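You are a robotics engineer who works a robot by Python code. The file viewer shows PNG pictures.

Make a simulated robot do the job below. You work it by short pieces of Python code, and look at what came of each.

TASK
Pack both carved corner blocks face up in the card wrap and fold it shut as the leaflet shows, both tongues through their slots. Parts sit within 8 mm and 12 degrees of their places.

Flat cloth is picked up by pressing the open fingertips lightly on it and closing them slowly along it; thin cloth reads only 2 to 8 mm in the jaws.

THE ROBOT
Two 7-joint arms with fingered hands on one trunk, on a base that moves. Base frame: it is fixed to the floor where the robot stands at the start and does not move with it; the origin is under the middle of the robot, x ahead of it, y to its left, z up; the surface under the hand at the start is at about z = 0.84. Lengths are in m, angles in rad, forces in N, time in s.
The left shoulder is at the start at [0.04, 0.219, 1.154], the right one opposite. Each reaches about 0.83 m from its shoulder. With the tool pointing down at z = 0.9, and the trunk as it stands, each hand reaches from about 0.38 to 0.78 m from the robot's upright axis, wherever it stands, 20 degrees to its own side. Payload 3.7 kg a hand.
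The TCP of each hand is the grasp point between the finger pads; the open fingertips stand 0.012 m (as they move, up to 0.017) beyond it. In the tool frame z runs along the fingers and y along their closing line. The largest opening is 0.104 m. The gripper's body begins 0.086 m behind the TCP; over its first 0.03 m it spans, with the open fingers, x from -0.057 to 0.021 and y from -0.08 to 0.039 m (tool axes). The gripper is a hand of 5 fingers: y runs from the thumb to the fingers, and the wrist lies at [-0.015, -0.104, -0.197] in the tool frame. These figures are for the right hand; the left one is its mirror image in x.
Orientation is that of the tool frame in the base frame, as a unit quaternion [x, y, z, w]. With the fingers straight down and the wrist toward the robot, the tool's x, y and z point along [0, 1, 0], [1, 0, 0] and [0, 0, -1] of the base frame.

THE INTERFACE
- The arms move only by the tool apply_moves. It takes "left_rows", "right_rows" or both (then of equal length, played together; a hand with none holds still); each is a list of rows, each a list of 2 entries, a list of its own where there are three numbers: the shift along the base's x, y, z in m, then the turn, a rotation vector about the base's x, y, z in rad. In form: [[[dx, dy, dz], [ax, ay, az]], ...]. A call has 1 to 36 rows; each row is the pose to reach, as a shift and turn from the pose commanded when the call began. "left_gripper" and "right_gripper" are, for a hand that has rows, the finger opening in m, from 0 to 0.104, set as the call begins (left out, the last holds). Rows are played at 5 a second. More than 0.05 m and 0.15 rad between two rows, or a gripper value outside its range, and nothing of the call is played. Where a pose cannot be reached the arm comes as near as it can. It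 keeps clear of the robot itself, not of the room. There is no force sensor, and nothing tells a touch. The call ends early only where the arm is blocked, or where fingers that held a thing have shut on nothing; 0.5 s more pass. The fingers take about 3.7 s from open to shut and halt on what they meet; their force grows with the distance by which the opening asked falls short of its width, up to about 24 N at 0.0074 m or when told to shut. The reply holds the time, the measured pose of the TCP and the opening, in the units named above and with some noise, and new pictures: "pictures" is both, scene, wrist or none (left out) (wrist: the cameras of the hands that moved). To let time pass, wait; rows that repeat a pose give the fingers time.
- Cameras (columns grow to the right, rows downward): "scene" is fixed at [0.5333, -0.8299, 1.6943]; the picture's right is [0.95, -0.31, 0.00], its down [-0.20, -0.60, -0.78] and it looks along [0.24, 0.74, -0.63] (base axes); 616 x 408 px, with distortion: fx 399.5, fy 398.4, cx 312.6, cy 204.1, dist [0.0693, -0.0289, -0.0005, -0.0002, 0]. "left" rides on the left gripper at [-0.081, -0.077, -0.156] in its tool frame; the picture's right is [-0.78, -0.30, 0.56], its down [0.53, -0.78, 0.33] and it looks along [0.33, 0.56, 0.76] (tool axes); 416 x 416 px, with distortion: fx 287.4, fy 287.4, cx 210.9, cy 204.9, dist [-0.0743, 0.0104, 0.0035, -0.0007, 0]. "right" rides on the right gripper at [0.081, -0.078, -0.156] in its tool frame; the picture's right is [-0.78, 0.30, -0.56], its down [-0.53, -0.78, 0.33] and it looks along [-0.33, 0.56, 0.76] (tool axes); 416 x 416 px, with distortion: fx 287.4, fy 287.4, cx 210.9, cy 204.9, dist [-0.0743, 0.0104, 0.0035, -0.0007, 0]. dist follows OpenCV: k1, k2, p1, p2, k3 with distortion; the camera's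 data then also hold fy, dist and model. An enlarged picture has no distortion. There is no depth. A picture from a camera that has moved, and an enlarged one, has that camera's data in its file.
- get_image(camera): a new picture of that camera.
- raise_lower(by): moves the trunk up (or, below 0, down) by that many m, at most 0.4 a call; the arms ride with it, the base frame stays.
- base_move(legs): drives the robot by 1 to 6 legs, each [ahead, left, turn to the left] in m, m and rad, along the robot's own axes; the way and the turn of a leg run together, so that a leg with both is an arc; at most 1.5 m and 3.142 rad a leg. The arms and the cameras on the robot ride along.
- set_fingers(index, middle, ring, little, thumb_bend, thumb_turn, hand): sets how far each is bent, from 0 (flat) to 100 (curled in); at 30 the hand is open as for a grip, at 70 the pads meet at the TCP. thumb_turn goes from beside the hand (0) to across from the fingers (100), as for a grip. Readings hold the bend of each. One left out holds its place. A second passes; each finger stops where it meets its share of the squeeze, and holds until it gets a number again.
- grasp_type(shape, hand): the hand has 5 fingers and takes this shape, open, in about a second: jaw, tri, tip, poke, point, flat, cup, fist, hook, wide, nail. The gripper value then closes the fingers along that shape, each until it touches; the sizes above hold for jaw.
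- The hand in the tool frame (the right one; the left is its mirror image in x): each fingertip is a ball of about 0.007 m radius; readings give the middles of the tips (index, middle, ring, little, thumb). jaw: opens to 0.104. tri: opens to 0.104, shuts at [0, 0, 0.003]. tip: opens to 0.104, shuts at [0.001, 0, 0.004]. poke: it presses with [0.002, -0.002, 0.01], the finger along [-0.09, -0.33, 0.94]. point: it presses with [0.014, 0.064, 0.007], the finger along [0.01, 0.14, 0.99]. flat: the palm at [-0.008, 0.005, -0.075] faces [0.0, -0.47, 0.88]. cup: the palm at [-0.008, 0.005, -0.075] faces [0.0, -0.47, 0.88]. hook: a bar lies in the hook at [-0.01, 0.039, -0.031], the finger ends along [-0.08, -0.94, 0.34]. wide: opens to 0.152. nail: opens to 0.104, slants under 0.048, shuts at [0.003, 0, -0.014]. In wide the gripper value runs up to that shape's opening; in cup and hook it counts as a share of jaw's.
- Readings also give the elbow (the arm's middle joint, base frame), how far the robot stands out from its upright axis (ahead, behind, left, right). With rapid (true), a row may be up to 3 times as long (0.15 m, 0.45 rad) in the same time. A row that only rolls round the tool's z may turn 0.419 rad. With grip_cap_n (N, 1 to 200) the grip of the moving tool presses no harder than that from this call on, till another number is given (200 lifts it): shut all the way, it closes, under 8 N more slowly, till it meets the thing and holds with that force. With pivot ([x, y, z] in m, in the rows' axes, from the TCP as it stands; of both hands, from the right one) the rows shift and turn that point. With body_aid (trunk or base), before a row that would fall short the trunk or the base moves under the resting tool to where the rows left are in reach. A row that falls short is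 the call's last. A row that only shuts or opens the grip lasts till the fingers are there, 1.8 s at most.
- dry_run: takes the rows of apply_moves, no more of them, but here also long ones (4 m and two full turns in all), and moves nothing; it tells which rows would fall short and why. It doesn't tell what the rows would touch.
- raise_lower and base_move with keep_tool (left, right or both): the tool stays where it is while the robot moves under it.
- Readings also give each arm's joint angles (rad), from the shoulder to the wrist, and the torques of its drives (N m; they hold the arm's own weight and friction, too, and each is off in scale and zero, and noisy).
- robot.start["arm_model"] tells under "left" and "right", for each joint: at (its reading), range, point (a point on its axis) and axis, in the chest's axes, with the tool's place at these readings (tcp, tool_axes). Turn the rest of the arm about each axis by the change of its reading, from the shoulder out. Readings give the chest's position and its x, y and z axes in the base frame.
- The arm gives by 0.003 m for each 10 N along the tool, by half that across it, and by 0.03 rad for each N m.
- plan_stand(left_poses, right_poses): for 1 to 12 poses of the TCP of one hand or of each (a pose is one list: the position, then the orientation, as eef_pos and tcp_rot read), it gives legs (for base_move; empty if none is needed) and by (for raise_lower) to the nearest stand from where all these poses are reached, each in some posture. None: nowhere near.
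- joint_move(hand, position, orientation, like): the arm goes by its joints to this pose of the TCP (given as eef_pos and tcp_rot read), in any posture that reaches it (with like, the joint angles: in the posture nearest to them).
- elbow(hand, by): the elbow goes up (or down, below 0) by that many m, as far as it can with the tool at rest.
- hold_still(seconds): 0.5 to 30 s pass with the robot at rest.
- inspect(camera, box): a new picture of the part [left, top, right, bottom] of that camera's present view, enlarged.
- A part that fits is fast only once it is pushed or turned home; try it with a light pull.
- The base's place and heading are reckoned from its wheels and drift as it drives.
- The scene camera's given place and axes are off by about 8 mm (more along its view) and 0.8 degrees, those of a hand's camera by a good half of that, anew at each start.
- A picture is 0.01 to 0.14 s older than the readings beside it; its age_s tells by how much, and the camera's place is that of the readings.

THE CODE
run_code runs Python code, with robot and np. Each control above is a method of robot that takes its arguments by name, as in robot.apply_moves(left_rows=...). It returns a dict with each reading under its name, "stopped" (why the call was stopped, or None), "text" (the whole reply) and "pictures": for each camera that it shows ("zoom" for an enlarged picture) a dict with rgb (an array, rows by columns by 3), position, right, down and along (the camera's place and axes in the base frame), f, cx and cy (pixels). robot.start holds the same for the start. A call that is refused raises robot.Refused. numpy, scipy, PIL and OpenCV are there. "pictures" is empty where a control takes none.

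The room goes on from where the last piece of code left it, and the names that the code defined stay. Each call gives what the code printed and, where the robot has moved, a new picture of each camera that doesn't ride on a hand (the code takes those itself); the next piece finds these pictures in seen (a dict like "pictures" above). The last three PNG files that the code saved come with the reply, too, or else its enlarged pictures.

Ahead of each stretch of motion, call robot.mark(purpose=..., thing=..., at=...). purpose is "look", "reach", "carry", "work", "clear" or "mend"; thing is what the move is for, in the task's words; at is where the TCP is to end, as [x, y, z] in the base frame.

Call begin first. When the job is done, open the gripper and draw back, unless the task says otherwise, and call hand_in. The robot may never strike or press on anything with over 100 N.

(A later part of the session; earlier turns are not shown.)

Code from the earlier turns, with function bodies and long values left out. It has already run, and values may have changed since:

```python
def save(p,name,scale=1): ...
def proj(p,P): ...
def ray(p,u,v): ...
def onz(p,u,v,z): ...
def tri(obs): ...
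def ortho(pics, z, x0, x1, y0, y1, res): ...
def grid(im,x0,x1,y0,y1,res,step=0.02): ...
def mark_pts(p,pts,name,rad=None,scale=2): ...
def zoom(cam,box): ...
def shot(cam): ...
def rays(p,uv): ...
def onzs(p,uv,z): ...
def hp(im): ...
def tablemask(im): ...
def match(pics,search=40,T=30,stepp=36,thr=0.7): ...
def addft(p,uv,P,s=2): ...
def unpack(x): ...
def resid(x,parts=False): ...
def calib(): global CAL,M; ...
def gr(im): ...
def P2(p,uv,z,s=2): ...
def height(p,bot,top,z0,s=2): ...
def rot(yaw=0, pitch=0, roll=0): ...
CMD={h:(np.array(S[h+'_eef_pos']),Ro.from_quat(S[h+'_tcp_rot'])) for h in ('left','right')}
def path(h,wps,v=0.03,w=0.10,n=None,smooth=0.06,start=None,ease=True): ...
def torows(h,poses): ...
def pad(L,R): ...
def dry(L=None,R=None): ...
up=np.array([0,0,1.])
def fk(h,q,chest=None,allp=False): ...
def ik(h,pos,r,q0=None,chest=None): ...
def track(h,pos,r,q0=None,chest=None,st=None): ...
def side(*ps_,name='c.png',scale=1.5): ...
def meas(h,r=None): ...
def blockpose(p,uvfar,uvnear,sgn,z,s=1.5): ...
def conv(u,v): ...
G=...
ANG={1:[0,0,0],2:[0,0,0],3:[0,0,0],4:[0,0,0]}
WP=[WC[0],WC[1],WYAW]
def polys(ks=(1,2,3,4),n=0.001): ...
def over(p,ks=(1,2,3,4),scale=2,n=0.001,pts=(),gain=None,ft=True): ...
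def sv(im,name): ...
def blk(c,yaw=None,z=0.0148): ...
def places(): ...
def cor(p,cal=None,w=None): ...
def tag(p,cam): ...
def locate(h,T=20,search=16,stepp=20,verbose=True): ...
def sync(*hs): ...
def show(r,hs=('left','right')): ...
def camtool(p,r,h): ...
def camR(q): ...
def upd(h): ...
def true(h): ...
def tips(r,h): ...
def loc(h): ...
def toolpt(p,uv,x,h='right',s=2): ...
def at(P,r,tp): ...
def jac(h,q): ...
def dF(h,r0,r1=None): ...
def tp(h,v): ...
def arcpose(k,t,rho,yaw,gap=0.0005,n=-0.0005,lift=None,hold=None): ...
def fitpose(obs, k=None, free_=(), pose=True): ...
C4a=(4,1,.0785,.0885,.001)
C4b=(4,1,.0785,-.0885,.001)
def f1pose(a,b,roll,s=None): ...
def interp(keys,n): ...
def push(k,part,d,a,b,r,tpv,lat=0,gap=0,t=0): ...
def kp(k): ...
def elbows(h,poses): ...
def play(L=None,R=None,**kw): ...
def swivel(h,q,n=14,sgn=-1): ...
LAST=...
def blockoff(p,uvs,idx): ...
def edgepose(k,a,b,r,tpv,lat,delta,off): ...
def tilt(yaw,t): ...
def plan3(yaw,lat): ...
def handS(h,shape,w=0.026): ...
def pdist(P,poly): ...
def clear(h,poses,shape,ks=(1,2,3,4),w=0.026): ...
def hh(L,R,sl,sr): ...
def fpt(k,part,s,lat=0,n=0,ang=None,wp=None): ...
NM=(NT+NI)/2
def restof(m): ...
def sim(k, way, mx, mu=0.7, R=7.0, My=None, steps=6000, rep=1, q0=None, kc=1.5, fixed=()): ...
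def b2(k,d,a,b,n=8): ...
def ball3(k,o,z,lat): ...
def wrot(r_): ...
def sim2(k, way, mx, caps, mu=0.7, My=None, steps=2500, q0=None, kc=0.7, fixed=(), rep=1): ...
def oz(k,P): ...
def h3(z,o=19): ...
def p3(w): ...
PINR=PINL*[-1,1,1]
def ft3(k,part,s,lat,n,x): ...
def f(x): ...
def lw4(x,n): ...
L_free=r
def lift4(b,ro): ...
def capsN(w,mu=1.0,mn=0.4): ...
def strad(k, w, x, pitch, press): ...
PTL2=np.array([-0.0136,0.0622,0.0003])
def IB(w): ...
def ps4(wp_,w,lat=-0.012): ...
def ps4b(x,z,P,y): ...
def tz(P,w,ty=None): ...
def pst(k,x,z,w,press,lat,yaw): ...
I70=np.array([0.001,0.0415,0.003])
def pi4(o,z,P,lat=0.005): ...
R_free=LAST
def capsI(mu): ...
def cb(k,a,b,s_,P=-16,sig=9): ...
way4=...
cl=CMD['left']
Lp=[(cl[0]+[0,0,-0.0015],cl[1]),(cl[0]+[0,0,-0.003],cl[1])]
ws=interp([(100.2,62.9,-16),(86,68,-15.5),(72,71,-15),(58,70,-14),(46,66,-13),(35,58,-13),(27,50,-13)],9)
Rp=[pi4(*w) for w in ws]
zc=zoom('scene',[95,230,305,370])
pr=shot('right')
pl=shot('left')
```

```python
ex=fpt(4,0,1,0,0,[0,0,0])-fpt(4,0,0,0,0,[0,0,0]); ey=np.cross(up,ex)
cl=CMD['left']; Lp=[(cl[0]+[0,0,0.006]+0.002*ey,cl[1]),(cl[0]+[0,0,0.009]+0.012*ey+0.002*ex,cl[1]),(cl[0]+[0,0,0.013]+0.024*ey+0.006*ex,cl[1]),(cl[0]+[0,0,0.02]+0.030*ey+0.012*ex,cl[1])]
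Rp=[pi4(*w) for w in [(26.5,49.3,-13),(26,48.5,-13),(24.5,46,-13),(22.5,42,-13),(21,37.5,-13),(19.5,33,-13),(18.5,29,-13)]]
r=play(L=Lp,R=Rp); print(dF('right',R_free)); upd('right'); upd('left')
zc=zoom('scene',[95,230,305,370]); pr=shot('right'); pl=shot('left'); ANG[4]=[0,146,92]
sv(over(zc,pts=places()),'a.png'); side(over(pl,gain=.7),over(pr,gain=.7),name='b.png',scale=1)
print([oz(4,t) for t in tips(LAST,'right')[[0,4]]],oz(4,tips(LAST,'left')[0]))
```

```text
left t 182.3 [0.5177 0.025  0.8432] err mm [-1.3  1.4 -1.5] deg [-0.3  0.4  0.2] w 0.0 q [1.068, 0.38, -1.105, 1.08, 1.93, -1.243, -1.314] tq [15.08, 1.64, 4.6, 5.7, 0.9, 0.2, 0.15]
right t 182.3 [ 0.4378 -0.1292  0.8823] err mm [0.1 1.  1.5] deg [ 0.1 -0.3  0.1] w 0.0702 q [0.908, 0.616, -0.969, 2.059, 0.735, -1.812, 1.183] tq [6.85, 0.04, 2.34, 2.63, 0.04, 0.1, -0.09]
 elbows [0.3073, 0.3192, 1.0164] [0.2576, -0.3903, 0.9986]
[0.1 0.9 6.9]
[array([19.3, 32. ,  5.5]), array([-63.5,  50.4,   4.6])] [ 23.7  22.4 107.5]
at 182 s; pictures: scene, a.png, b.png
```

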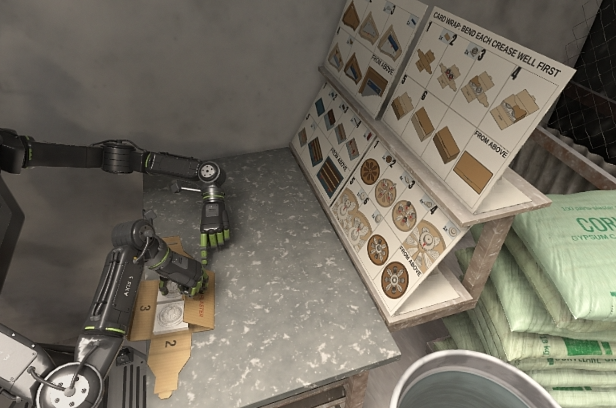

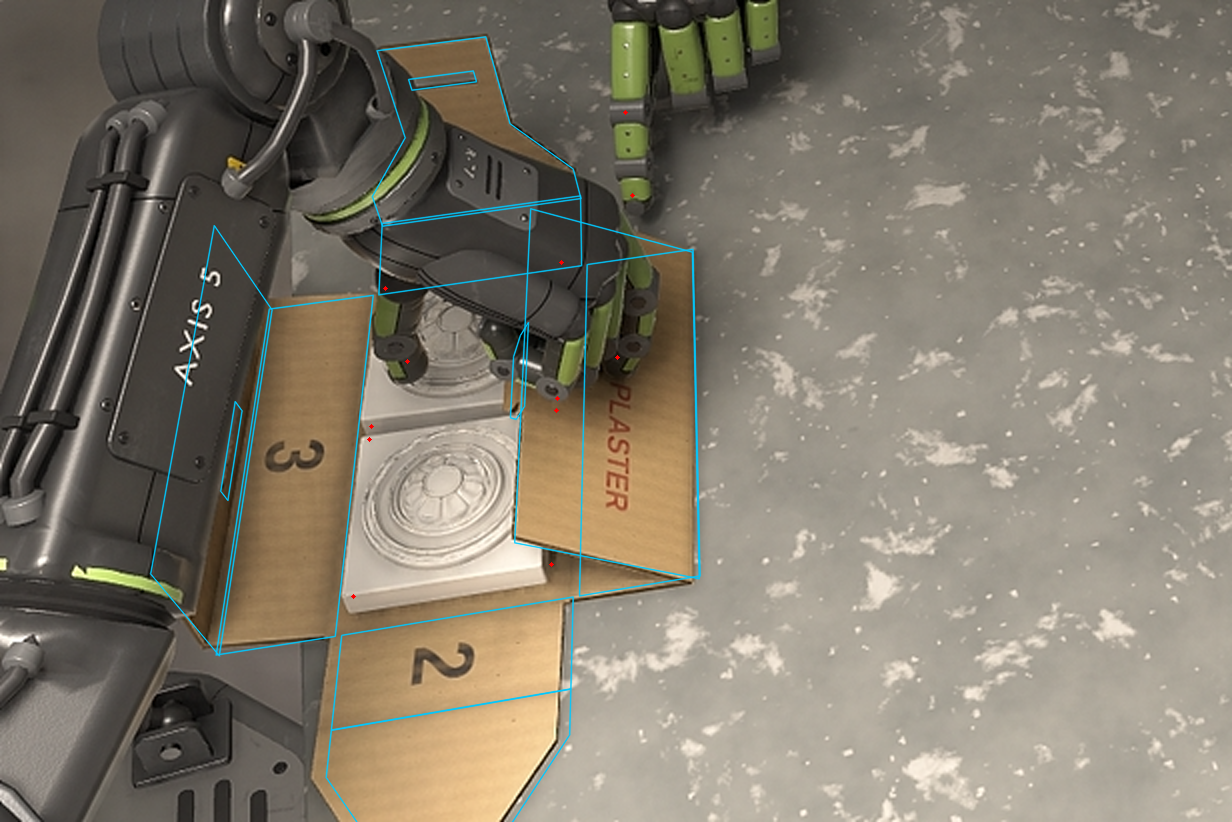

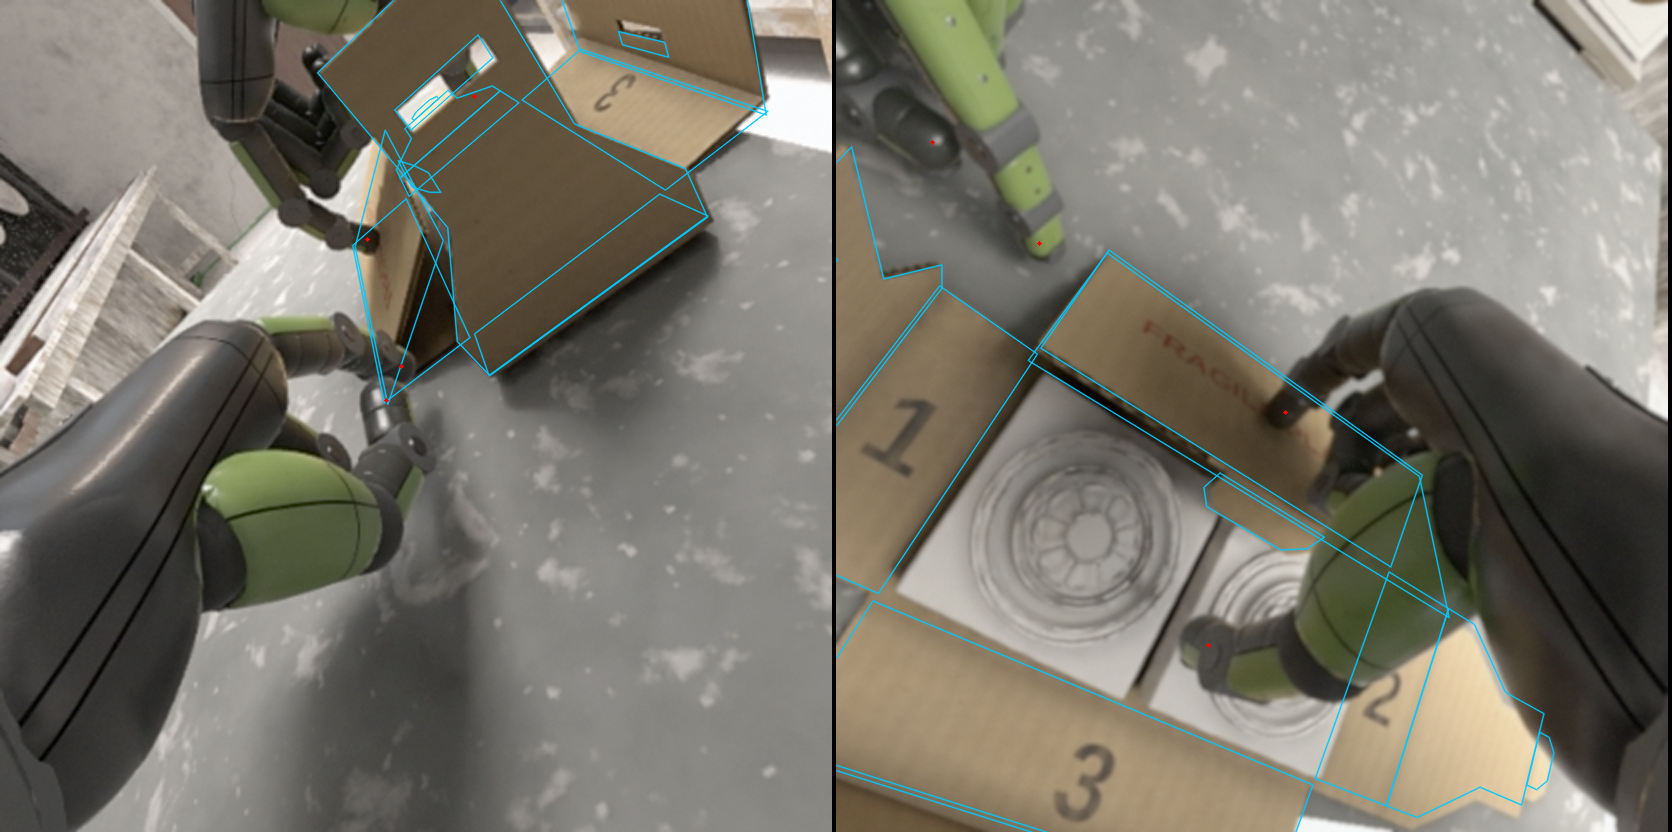

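```python
fitpose([(zc,(516,537),(4,1,0.0785,-0.0885,-0.001)),(zc,(691,579),(4,1,0,-0.0885,-0.001)),(zc,(313,775),(2,1,0.0198,-0.045,0.001)),(pr,(1048-836,344),(4,1,0.0785,0.0885,-0.001)),(pr,(1109-836,254),(4,1,0,0.0885,-0.001))],k=4,free_=(1,))
b0=ANG[4][1]; w0=oz(4,tips(LAST,'right')[0]); print(w0)
s0=np.hypot(48-w0[0],w0[1]); d=np.array(b2(4,s0-3,0,155))-np.array(b2(4,s0-0.8,0,b0)); print(d)
c1=CMD['right']; ex=fpt(4,0,1,0,0,[0,0,0])-fpt(4,0,0,0,0,[0,0,0]); ey=np.cross(up,ex)
r=play(R=path('right',[(c1[0]+ex*d[0]/1e3+up*d[1]/1e3,c1[1])],n=3)); print(dF('right',R_free)); upd('right')
zc=zoom('scene',[95,230,305,370]); pr=shot('right'); ANG[4]=[0,155,92]; zr=zoom('right',[130,180,300,350])
sv(over(zc,pts=places()),'a.png'); side(over(zr,gain=.7,ks=()),over(pr,gain=.7),name='b.png',scale=1)
```

```text
WP [ 0.4088 -0.1312 -7.5912] ang [  0. 141.  92.] res [-0.5 -1.5  0.5  0.7  0.1  1.3 -1.5 -0.1  1.1 -0.2]
[21.6 32.   6.9]
[-4.8901 -8.2855]
right t 183.3 [ 0.4343 -0.1283  0.8765] err mm [1.4 1.3 4. ] deg [ 0.  -1.   0.2] w 0.0707 q [0.888, 0.623, -0.976, 2.075, 0.712, -1.798, 1.192] tq [4.76, 2.01, 1.04, 1.85, 0.29, -0.68, -0.12]
 elbows [0.3073, 0.3192, 1.0164] [0.2541, -0.3913, 0.9938]
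[ 1.4  3.6 11.1]
at 183 s; pictures: scene, a.png, b.png
```

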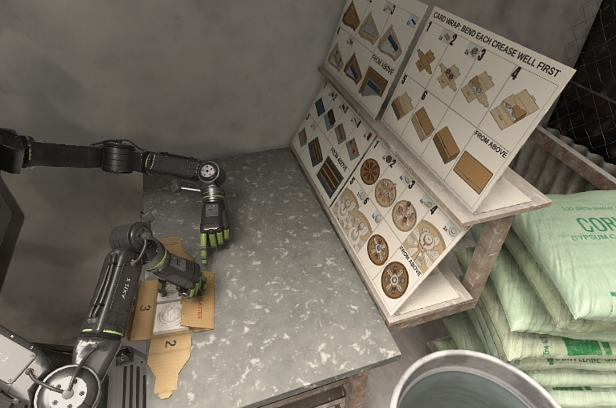

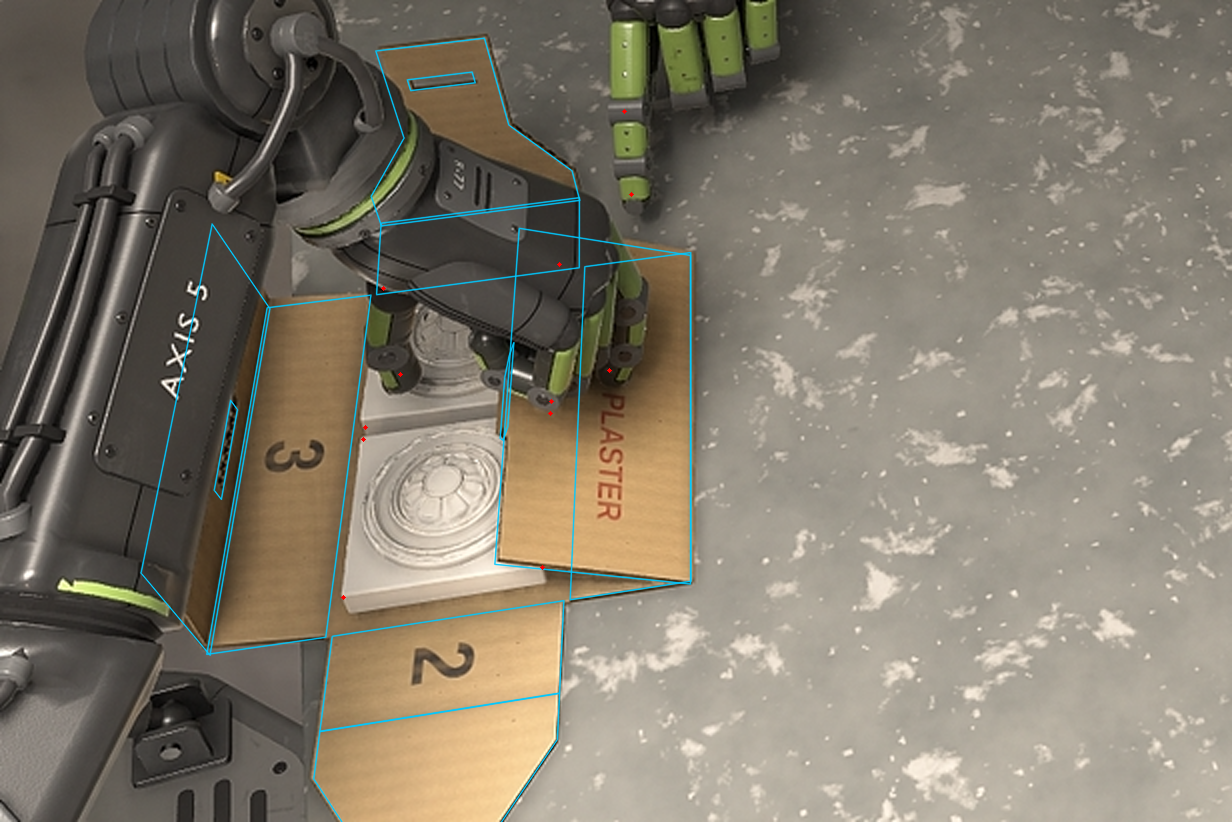

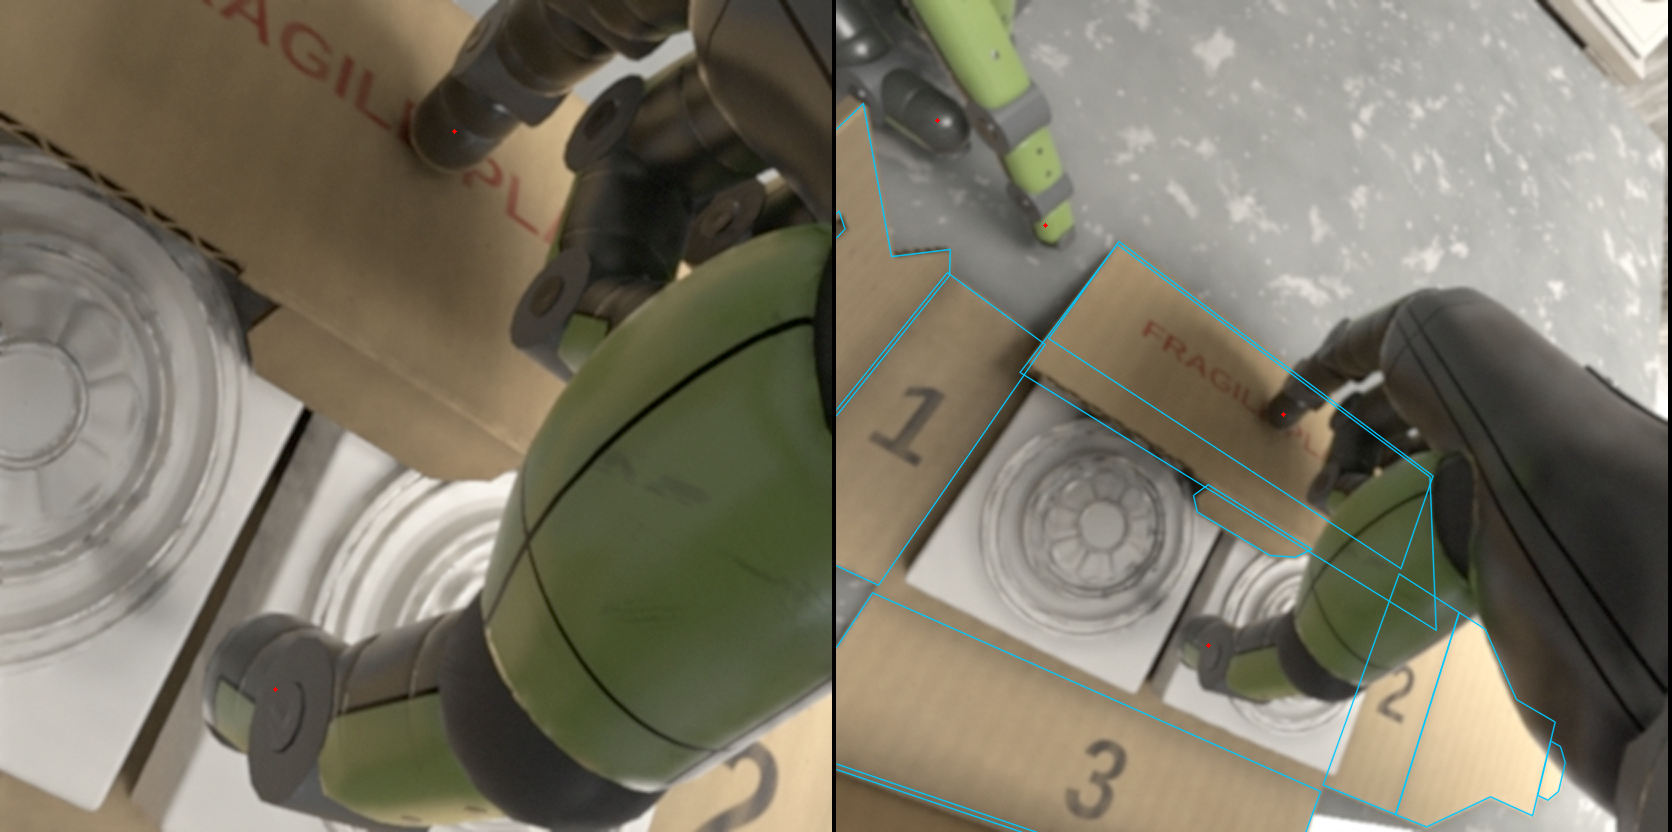

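```python
def pi4(o,z,P,lat=0.006): return at(ball3(4,o,z,lat),wrot(rot(0.8,P)),I70)
print(oz(4,CMD['right'][0]+CMD['right'][1].apply(I70)))
Rp=[pi4(*w) for w in interp([(16,23,-13),(22,31,-13),(31,39,-13),(43,45.5,-13),(58,51,-13),(74,58,-12),(84,72,-10)],9)]
robot.mark(purpose='clear',thing='flap 4',at=Rp[-1][0].tolist())
r=play(R=Rp); upd('right')
zc=zoom('scene',[95,230,305,370]); pr=shot('right'); pl=shot('left'); ANG[4]=[2,84,92]; ANG[3]=[7,78,0]
sv(over(zc,pts=places()),'a.png'); side(over(pl,gain=.7),over(pr,gain=.7),name='b.png',scale=1)
```

```text
[15.9 20.7  6.4]
right t 185.6 [ 0.5004 -0.1409  0.9203] err mm [ 0.7 -2.  -1.4] deg [0.2 0.3 0.3] w 0.0707 q [1.03, 0.567, -0.923, 1.869, 0.757, -1.784, 1.045] tq [9.65, 0.46, 3.65, 3.04, -0.44, 0.33, -0.06]
 elbows [0.3055, 0.3182, 1.0196] [0.2819, -0.3736, 1.022]
at 186 s; pictures: scene, a.png, b.png
```

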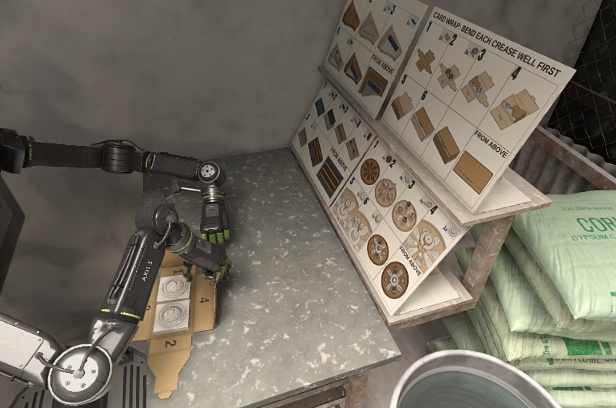

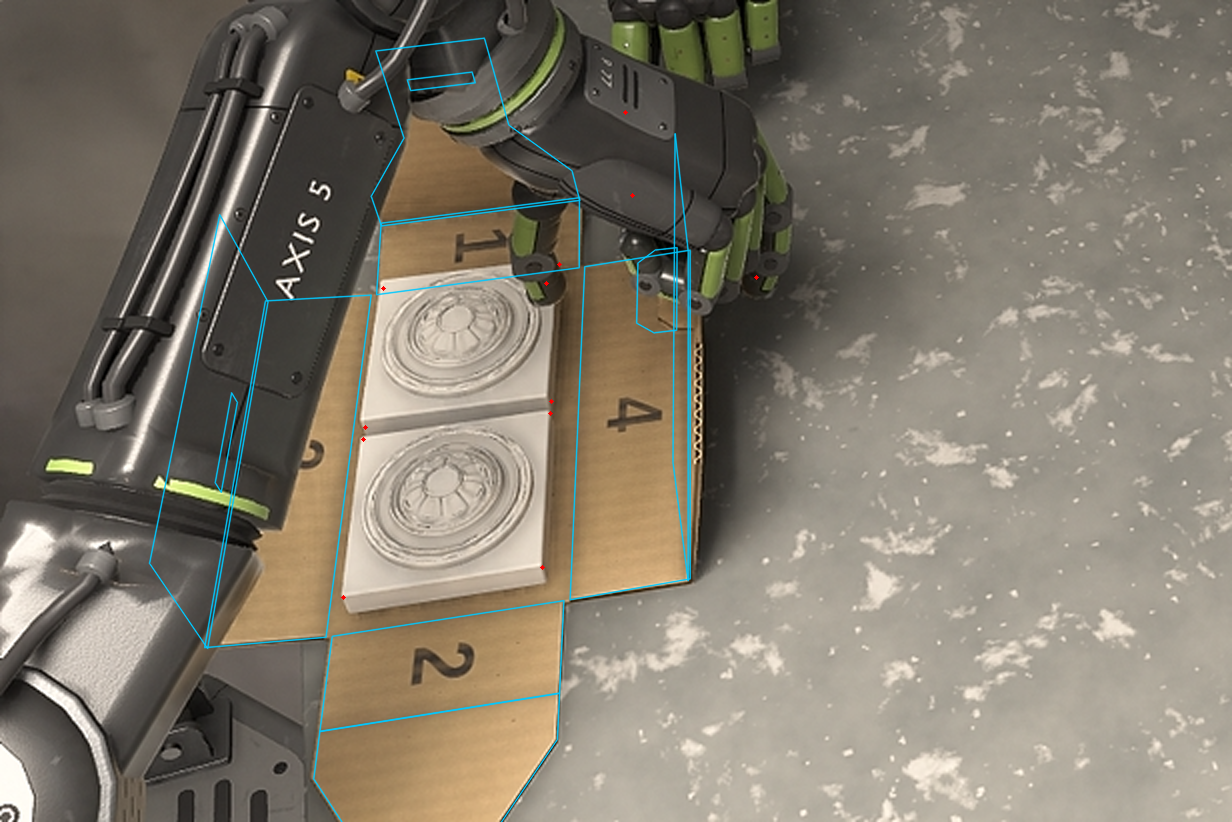

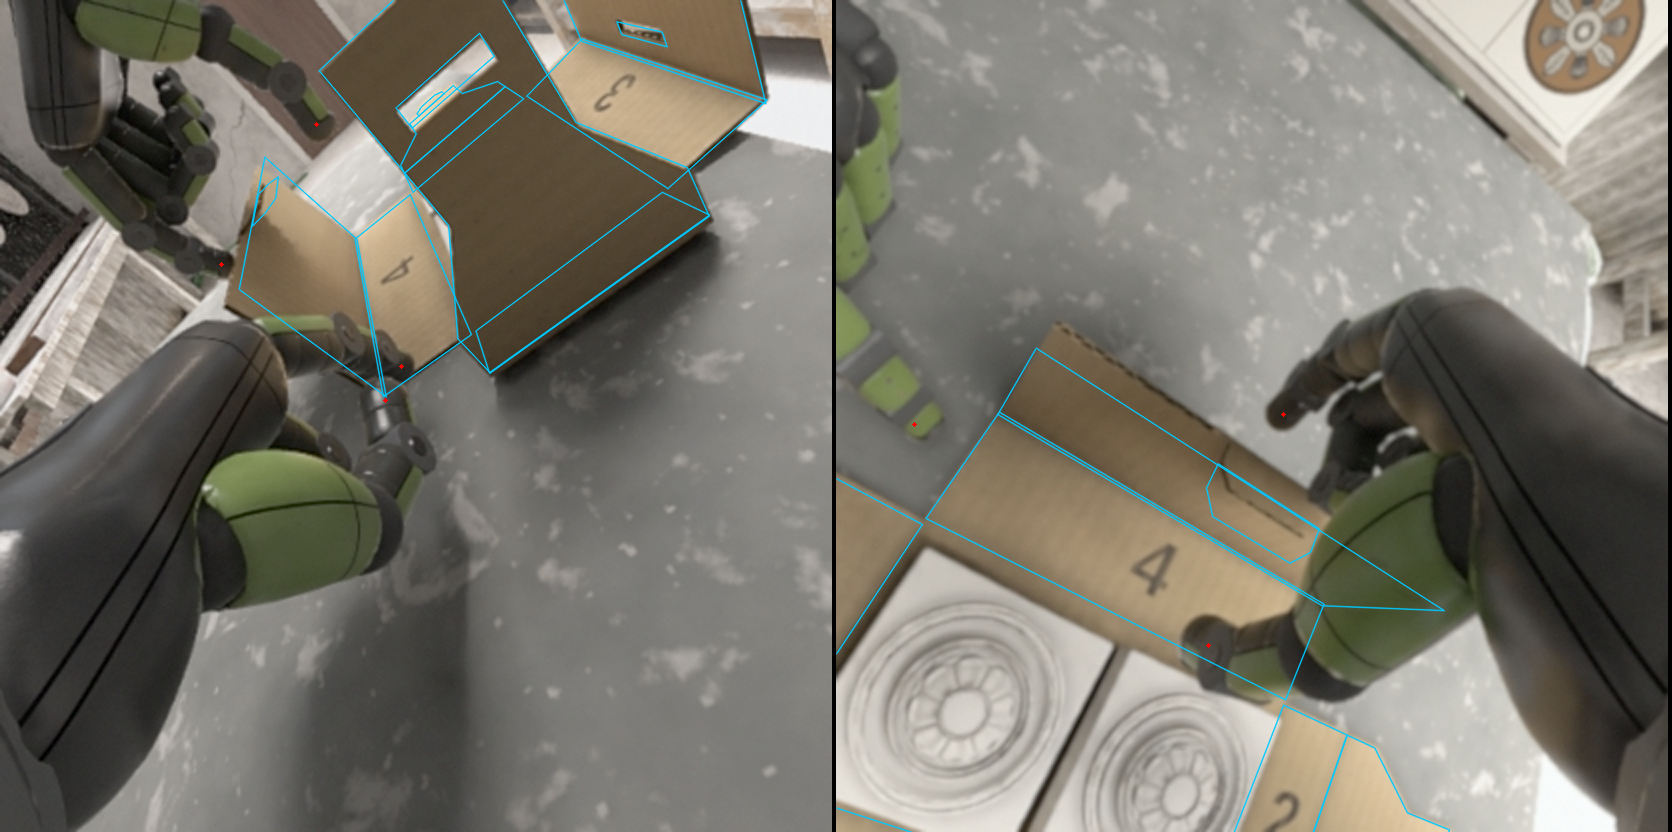

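```python
fitpose([(zc,(696,464),C4b),(pr,(1056-836,326),C4a),(pl,(226,305),C4a),(pr,(1228-836,490),(4,2,0.016,0.0162,0))],k=4,free_=(1,2),pose=False)
sync('left','right')
def lift2(b,ro,s=0.074): return at(fpt(2,1,s,0,0,ang=[0,b,0]),wrot(rot(0,0,-ro)),PINR)
for yaw,pit,lat in ((-90,-8,0.010),(-100,-8,0.008),(-108,-8,0.004),(-115,-8,0.0)):
  for ro in (10,18):
    LA=at(ball3(2,26,8,lat),wrot(rot(yaw,pit)),PTL2); Rq=[lift2(b,ro*b/72) for b in (0,20,40,60,72)]
    print(yaw,ro); hh([LA]*5,Rq,'point','nail')
  clear('left',[LA],'point',ks=(1,3,4)); q,e,er=track('left',*LA); print(q,e,fk('left',q,allp=True)[2][3].round(3))
q,e,er=track('right',*Rq[0]); print(q,e,fk('right',q,allp=True)[2][3].round(3)); q,e,er=track('right',*Rq[-1],q0=q); print(q,e,fk('right',q,allp=True)[2][3].round(3))
print(Rq[-1][1].apply([0,0,-1]))
```

```text
WP [ 0.4088 -0.1312 -7.5912] ang [ 2.  77.5 89. ] res [ 0.1 -1.4 -1.2 -0.1 -0.4  0.2  0.   0.1]
-90 10
 hands [69, 57, 37, 14, 0]
-90 18
 hands [69, 52, 27, -2, -20]
 clear 1 [95]
 clear 3 [55]
 clear 4 [28]
 clear tab [1]
[ 1.27 -0.13 -1.45  1.14  1.47 -1.14 -0.5 ] 0.0 [0.339 0.159 1.065]
-100 10
 hands [69, 68, 53, 30, 16]
-100 18
 hands [69, 65, 42, 15, 0]
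 clear 1 [101]
 clear 3 [53]
 clear 4 [22]
 clear tab [1]
[ 1.28 -0.2  -1.43  0.98  1.58 -1.2  -0.78] 0.0 [0.336 0.137 1.07 ]
-108 10
 hands [69, 63, 51, 33, 20]
-108 18
 hands [69, 60, 46, 27, 12]
 clear 1 [95]
 clear 3 [50]
 clear 4 [21]
 clear tab [1]
[ 1.29 -0.27 -1.41  0.84  1.63 -1.27 -0.99] 0.0 [0.33  0.116 1.075]
-115 10
 hands [63, 56, 43, 25, 12]
-115 18
 hands [63, 53, 39, 20, 8]
 clear 1 [93]
 clear 3 [46]
 clear 4 [21]
 clear tab [1]
[ 1.3  -0.34 -1.4   0.7   1.67 -1.33 -1.18] 0.0 [0.323 0.095 1.08 ]
[ 0.43  1.46 -0.88  2.29  0.57 -1.01  1.23] 0.0 [ 0.073 -0.532  1.114]
[ 0.77  1.05 -0.92  2.41  0.54 -1.83  1.04] 0.0 [ 0.169 -0.486  1.04 ]
[0.0408 0.3063 0.9511]
at 186 s; pictures: none, as the robot has not moved
```

```python
rP=wrot(rot(0)); P1=at(fpt(2,1,0.074,0,0.004),rP,NM); c1=CMD['right']
Rp=path('right',[(c1[0]-0.06*ey+[0,0,0.006],wrot(rot(0,-8))),(c1[0]-0.135*ey-0.01*ex,wrot(rot(0,-4))),(P1[0]+[0.012,0.004,0.035],rP),P1],n=15,smooth=0.05)
rL2=wrot(rot(-106,-7)); L2=at(ball3(2,26,16,0.004),rL2,PTL2); c0=CMD['left']
Lp=path('left',[at([0.492,-0.030,0.93],wrot(rot(-96,6)),PTL2),at([0.475,-0.08,0.95],wrot(rot(-98,0)),PTL2),at([0.415,-0.20,0.93],rL2,PTL2),(L2[0]+[0.002,0.002,0.025],rL2),L2],n=18,smooth=0.05)
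clear('left',Lp,'point',ks=(1,3,4)); clear('right',Rp,'nail',ks=(3,4),w=0.048); hh(Lp,Rp,'point','nail'); dry(Lp,Rp)
print(elbows('right',Rp)[0][[0,5,10,-1]],elbows('left',Lp)[0][[0,5,10,-1]])
```

```text
clear 1 [23, 24, 29, 38, 38, 34, 33, 38, 43, 53, 71, 91, 108, 114, 108, 103, 98, 97]
 clear 3 [116, 118, 122, 130, 137, 141, 142, 138, 130, 122, 114, 105, 93, 77, 64, 56, 52, 51]
 clear 4 [24, 29, 32, 36, 39, 43, 50, 48, 47, 47, 46, 47, 43, 38, 28, 24, 24, 23]
 clear tab [18, 27, 42, 63, 81, 92, 99, 100, 97, 93, 89, 84, 73, 56, 38, 22, 12, 9]
 clear 3 [139, 140, 140, 140, 136, 132, 129, 121, 113, 108, 106, 98, 83, 72, 69]
 clear 4 [12, 13, 14, 15, 14, 14, 29, 44, 57, 72, 90, 105, 109, 108, 108]
 clear tab [84, 86, 88, 90, 90, 89, 87, 80, 70, 60, 51, 38, 21, 10, 7]
 hands [112, 119, 133, 132, 131, 126, 120, 111, 104, 97, 92, 86, 76, 71, 67, 67, 69, 70]
every row is in reach
left fingertips at the last pose, as now bent (base frame): [[0.397, -0.249, 0.856], [0.444, -0.201, 0.922], [0.459, -0.205, 0.927], [0.47, -0.21, 0.931], [0.406, -0.221, 0.887]]
right fingertips at the last pose, as now bent (base frame): [[0.421, -0.343, 0.836], [0.376, -0.346, 0.886], [0.37, -0.361, 0.894], [0.367, -0.372, 0.901], [0.337, -0.331, 0.837]]
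[[ 0.2825 -0.3768  1.0225]
 [ 0.2137 -0.4567  1.035 ]
 [ 0.0962 -0.5255  1.094 ]
 [ 0.0719 -0.5325  1.1163]] [[0.3092 0.3226 1.0195]
 [0.3389 0.303  1.0833]
 [0.3543 0.2073 1.1057]
 [0.3344 0.1274 1.0764]]
at 186 s; pictures: scene
```

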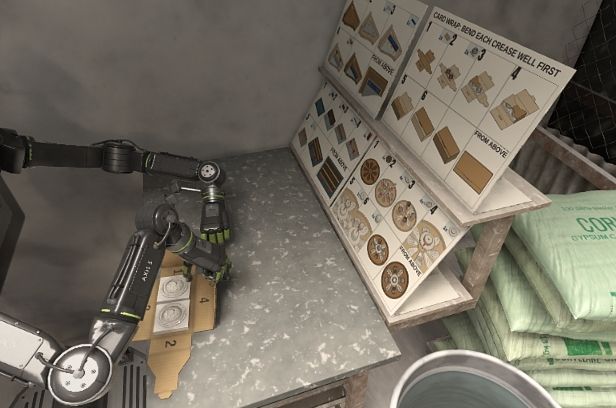

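```python
robot.mark(purpose='reach',thing='flap 2',at=P1[0].tolist())
r=play(L=Lp,R=Rp,rg=0.048); loc('right'); loc('left'); R_free=L_free=LAST
zc=zoom('scene',[95,268,305,408]); pl=shot('left'); pr=shot('right'); zr=zoom('right',[130,160,300,330])
sv(over(zc,pts=places()),'a.png'); side(over(pl,gain=.7),over(zr,gain=.7),name='b.png',scale=1)
print([oz(2,t) for t in tips(LAST,'right')[[0,4]]],oz(2,tips(LAST,'left')[0]), np.array(LAST['right_fingertips'])[[0,4]])
```

```text
left t 190.0 [ 0.4344 -0.1942  0.8633] err mm [-0.4 -0.1 -0.2] deg [-0.1  0.4  0.3] w 0.0 q [1.365, -0.225, -1.534, 0.904, 1.787, -1.18, -0.944] tq [13.73, 0.0, 4.37, 3.56, 0.41, 0.38, 0.19]
right t 190.0 [ 0.38   -0.3361  0.8395] err mm [-1.  -0.5  0.3] deg [0.2 0.2 0.4] w 0.0477 q [0.372, 1.47, -0.801, 2.3, 0.588, -1.014, 1.213] tq [3.41, 7.93, 3.46, 2.43, -0.65, 0.37, -0.06]
 elbows [0.3397, 0.1273, 1.0934] [0.0709, -0.5339, 1.1169]
right locate n 55 mm [-1.7 -1.3  0.3] deg [-0.23  0.01  0.01] med res 0.08
right t 190.0 [ 0.3794 -0.3367  0.8386] err mm [-1.6 -1.  -0.6] deg [0.1 0.2 0.2] w 0.0477 q [0.372, 1.47, -0.801, 2.3, 0.588, -1.014, 1.213] tq [3.41, 7.93, 3.46, 2.43, -0.65, 0.37, -0.06]
 tips [[0.4094, -0.3399, 0.8527], [0.3479, -0.3321, 0.8531]]
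locate: few 0
left t 190.0 [ 0.4337 -0.1937  0.8633] err mm [-1.   0.4 -0.1] deg [-0.1  0.3  0.3] w 0.0 q [1.365, -0.225, -1.534, 0.904, 1.787, -1.18, -0.944] tq [13.73, 0.0, 4.37, 3.56, 0.41, 0.38, 0.19]
 tips [[0.3957, -0.2451, 0.8558], [0.4043, -0.2184, 0.8861]]
[array([118.3,  13.2,  28.2]), array([118.7,  13.6, -33.8])] [26.1 16.2  2. ] [[ 0.0006  0.0301 -0.0142]
 [ 0.0005 -0.0319 -0.0144]]
at 190 s; pictures: scene, a.png, b.png
```

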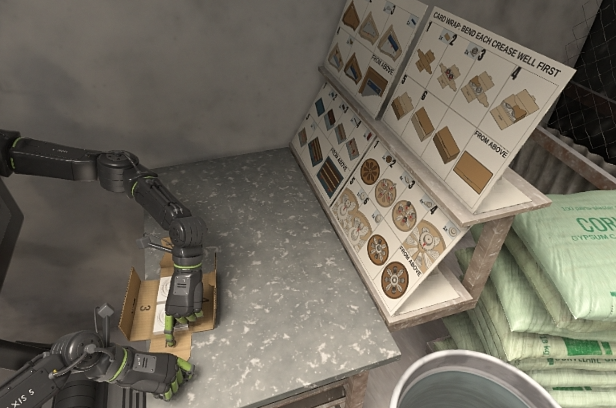

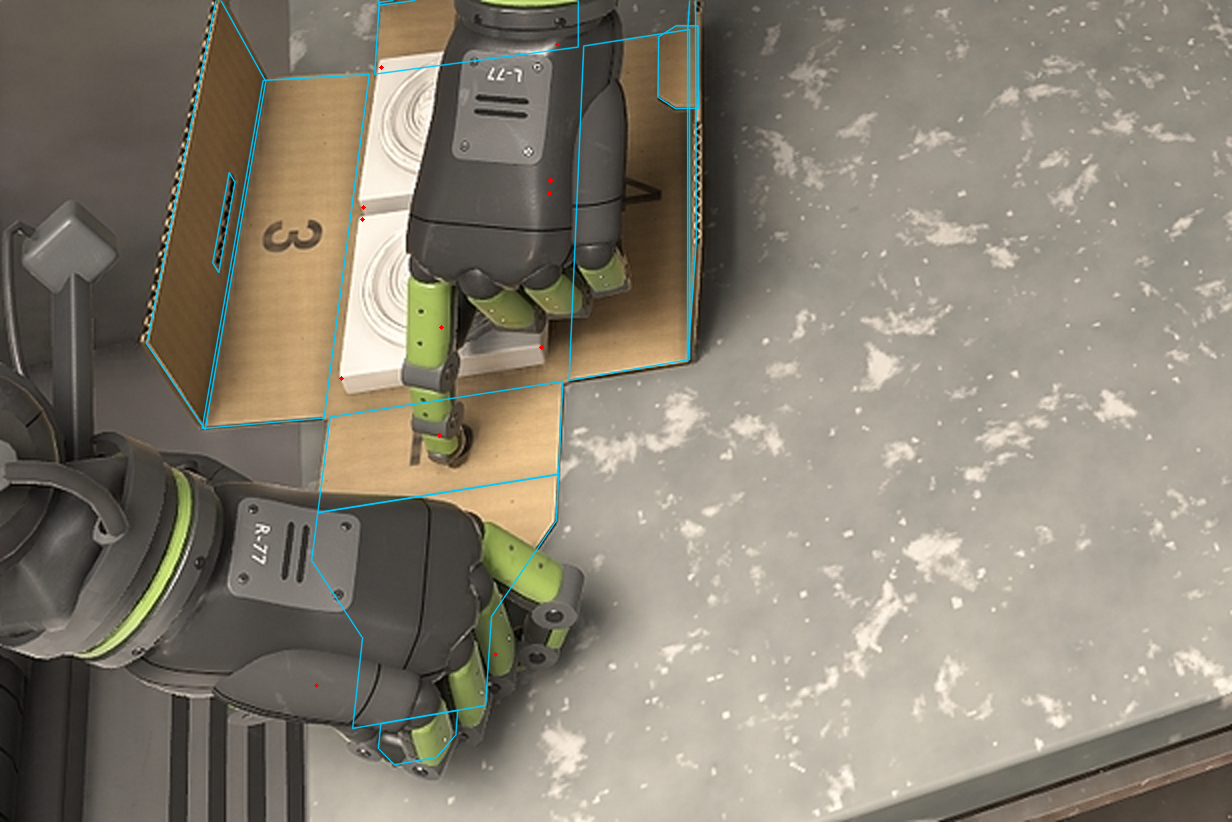

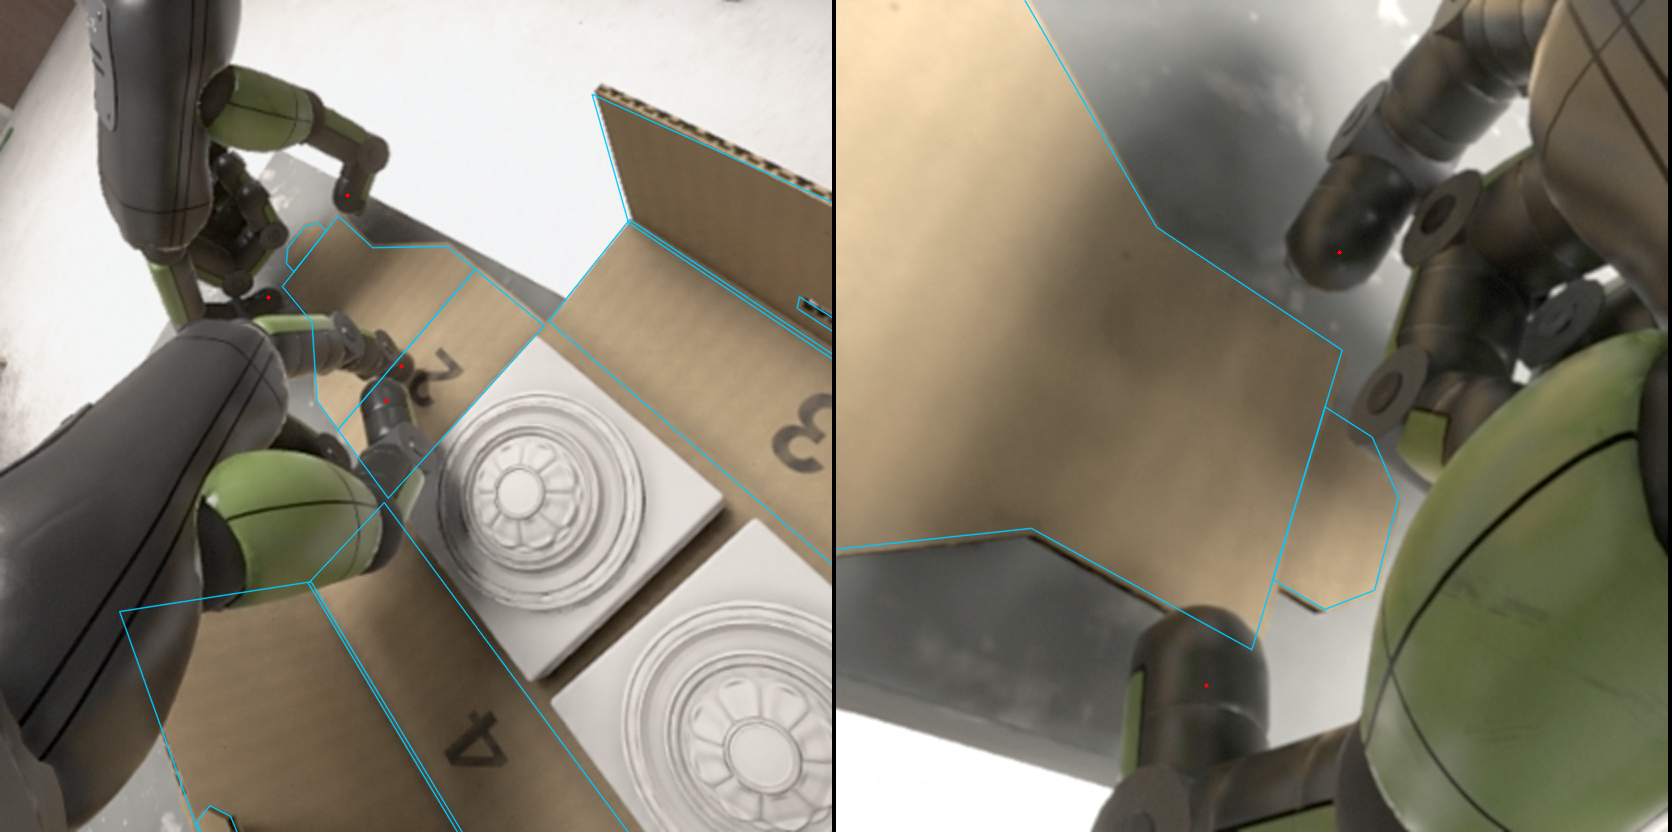

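```python
sync('left','right')
P2_=(CMD['right'][0]+0.0025*ex+0.002*ey+[0,0,-0.008],rP); LA=(CMD['left'][0]+[0,0,-0.0115]-0.001*ey,rL2)
r=play(L=path('left',[LA],n=3),R=[(CMD['right'][0]+0.0025*ex+0.002*ey+[0,0,-0.002],rP)]+[(P2_[0]+[0,0,0.0025],rP),P2_]); print(dF('right',R_free),dF('left',L_free))
r=play(R=[P2_],rg=0.0,grip_cap_n=7); upd('right')
zr=zoom('right',[130,160,300,330]); zl=zoom('left',[70,60,220,210]); side(over(zl,gain=.7),over(zr,gain=.7),name='b.png',scale=1)
print([oz(2,t) for t in tips(LAST,'right')[[0,4]]], np.array(LAST['right_fingertips'])[[0,4]])
```

```text
left t 191.1 [ 0.4341 -0.1942  0.8557] err mm [0.5 0.5 3.9] deg [-0.6  0.5  0.3] w 0.0 q [1.344, -0.23, -1.531, 0.883, 1.785, -1.171, -0.967] tq [11.27, -1.88, 2.62, 3.42, 0.01, -0.05, 0.01]
right t 191.1 [ 0.3832 -0.3329  0.8333] err mm [1.1 2.1 2.7] deg [0.1 0.  0.3] w 0.0473 q [0.37, 1.44, -0.805, 2.283, 0.574, -1.021, 1.206] tq [2.74, 7.7, 2.5, 1.56, -0.32, 0.29, -0.14]
 elbows [0.335, 0.1277, 1.0899] [0.0741, -0.5329, 1.1087]
[-0.5 -0.   3.6] [1.3 0.5 6.4]
right t 192.4 [ 0.3816 -0.3339  0.8334] err mm [-0.5  1.1  2.8] deg [ 0.1 -0.1  0.3] w 0.041 q [0.368, 1.442, -0.806, 2.283, 0.569, -1.019, 1.208] tq [2.99, 7.28, 2.83, 1.58, -0.54, 0.27, -0.1]
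 elbows [0.335, 0.1277, 1.0899] [0.0741, -0.5329, 1.1087]
[array([116.6,   8.6,  28. ]), array([117. ,   9.1, -29.6])] [[ 0.001   0.0276 -0.0144]
 [ 0.0009 -0.03   -0.0149]]
at 192 s; pictures: scene, b.png
```

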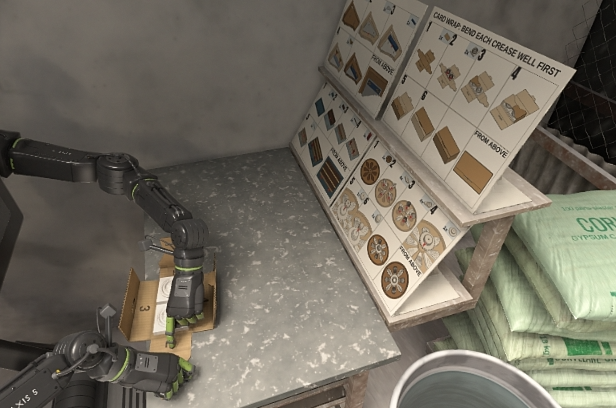

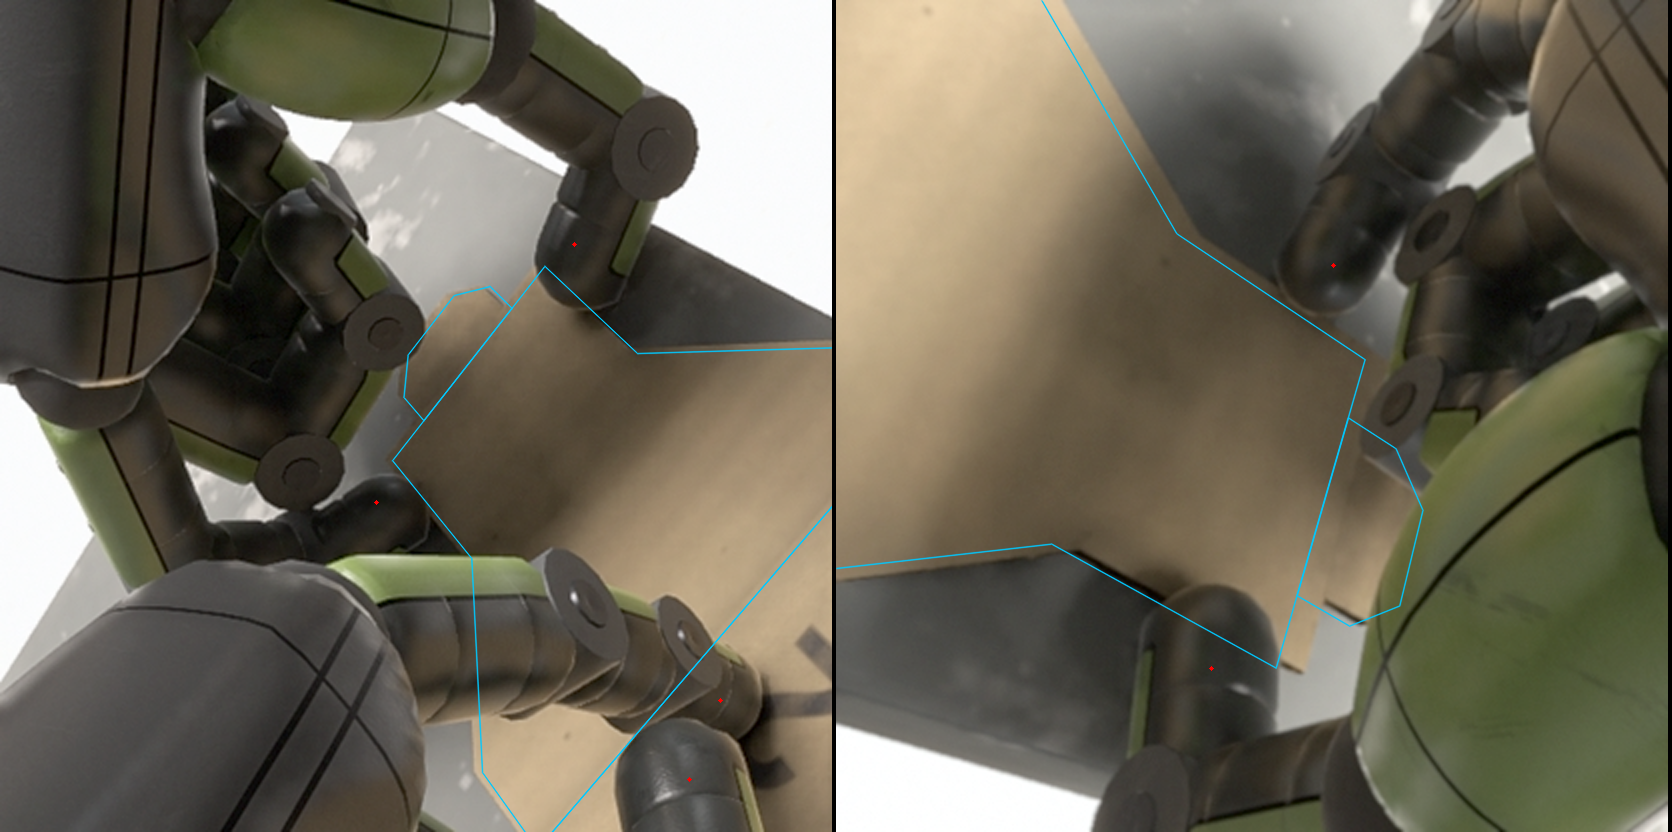

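```python
WP[1]-=0.001
def lift2(b,ro,s=0.074): return at(fpt(2,1,s,0,0,ang=[0,b,0]),wrot(rot(0,0,-ro)),PINR)
Rq=[lift2(*k) for k in interp([(0,0),(72,11)],9)]+[lift2(*k) for k in interp([(72,11),(36,2)],4)]
hh([CMD['left']]*13,Rq,'point','nail')
robot.mark(purpose='work',thing='flap 2 upper crease',at=Rq[8][0].tolist())
r=play(R=Rq); upd('right')
if not r['stopped']:
    robot.mark(purpose='clear',thing='flap 2',at=Rq[-1][0].tolist()); r=play(R=[Rq[-1]],rg=0.06)
zc=zoom('scene',[95,268,305,408]); pl=shot('left'); pr=shot('right'); ANG[2]=[0,33,0]
sv(over(zc,pts=places()),'a.png'); side(over(pl,gain=.7),over(pr,gain=.7),name='b.png',scale=1)
```

```text
hands [71, 67, 63, 59, 54, 47, 40, 32, 23, 33, 43, 52, 60]
STOPPED stopped in row 12 (right hand): the held thing left the tool; the commanded pose is now the measured one
right t 195.4 [ 0.3871 -0.3075  0.8951] err mm [0. 0. 0.] deg [0. 0. 0.] w 0.0116 q [0.552, 1.276, -0.723, 2.407, 0.663, -1.466, 1.098] tq [4.45, 6.46, 3.41, 2.58, -0.86, 0.23, -0.01]
 elbows [0.3352, 0.1275, 1.087] [0.1076, -0.5177, 1.0738]
at 196 s; pictures: scene, a.png, b.png
```

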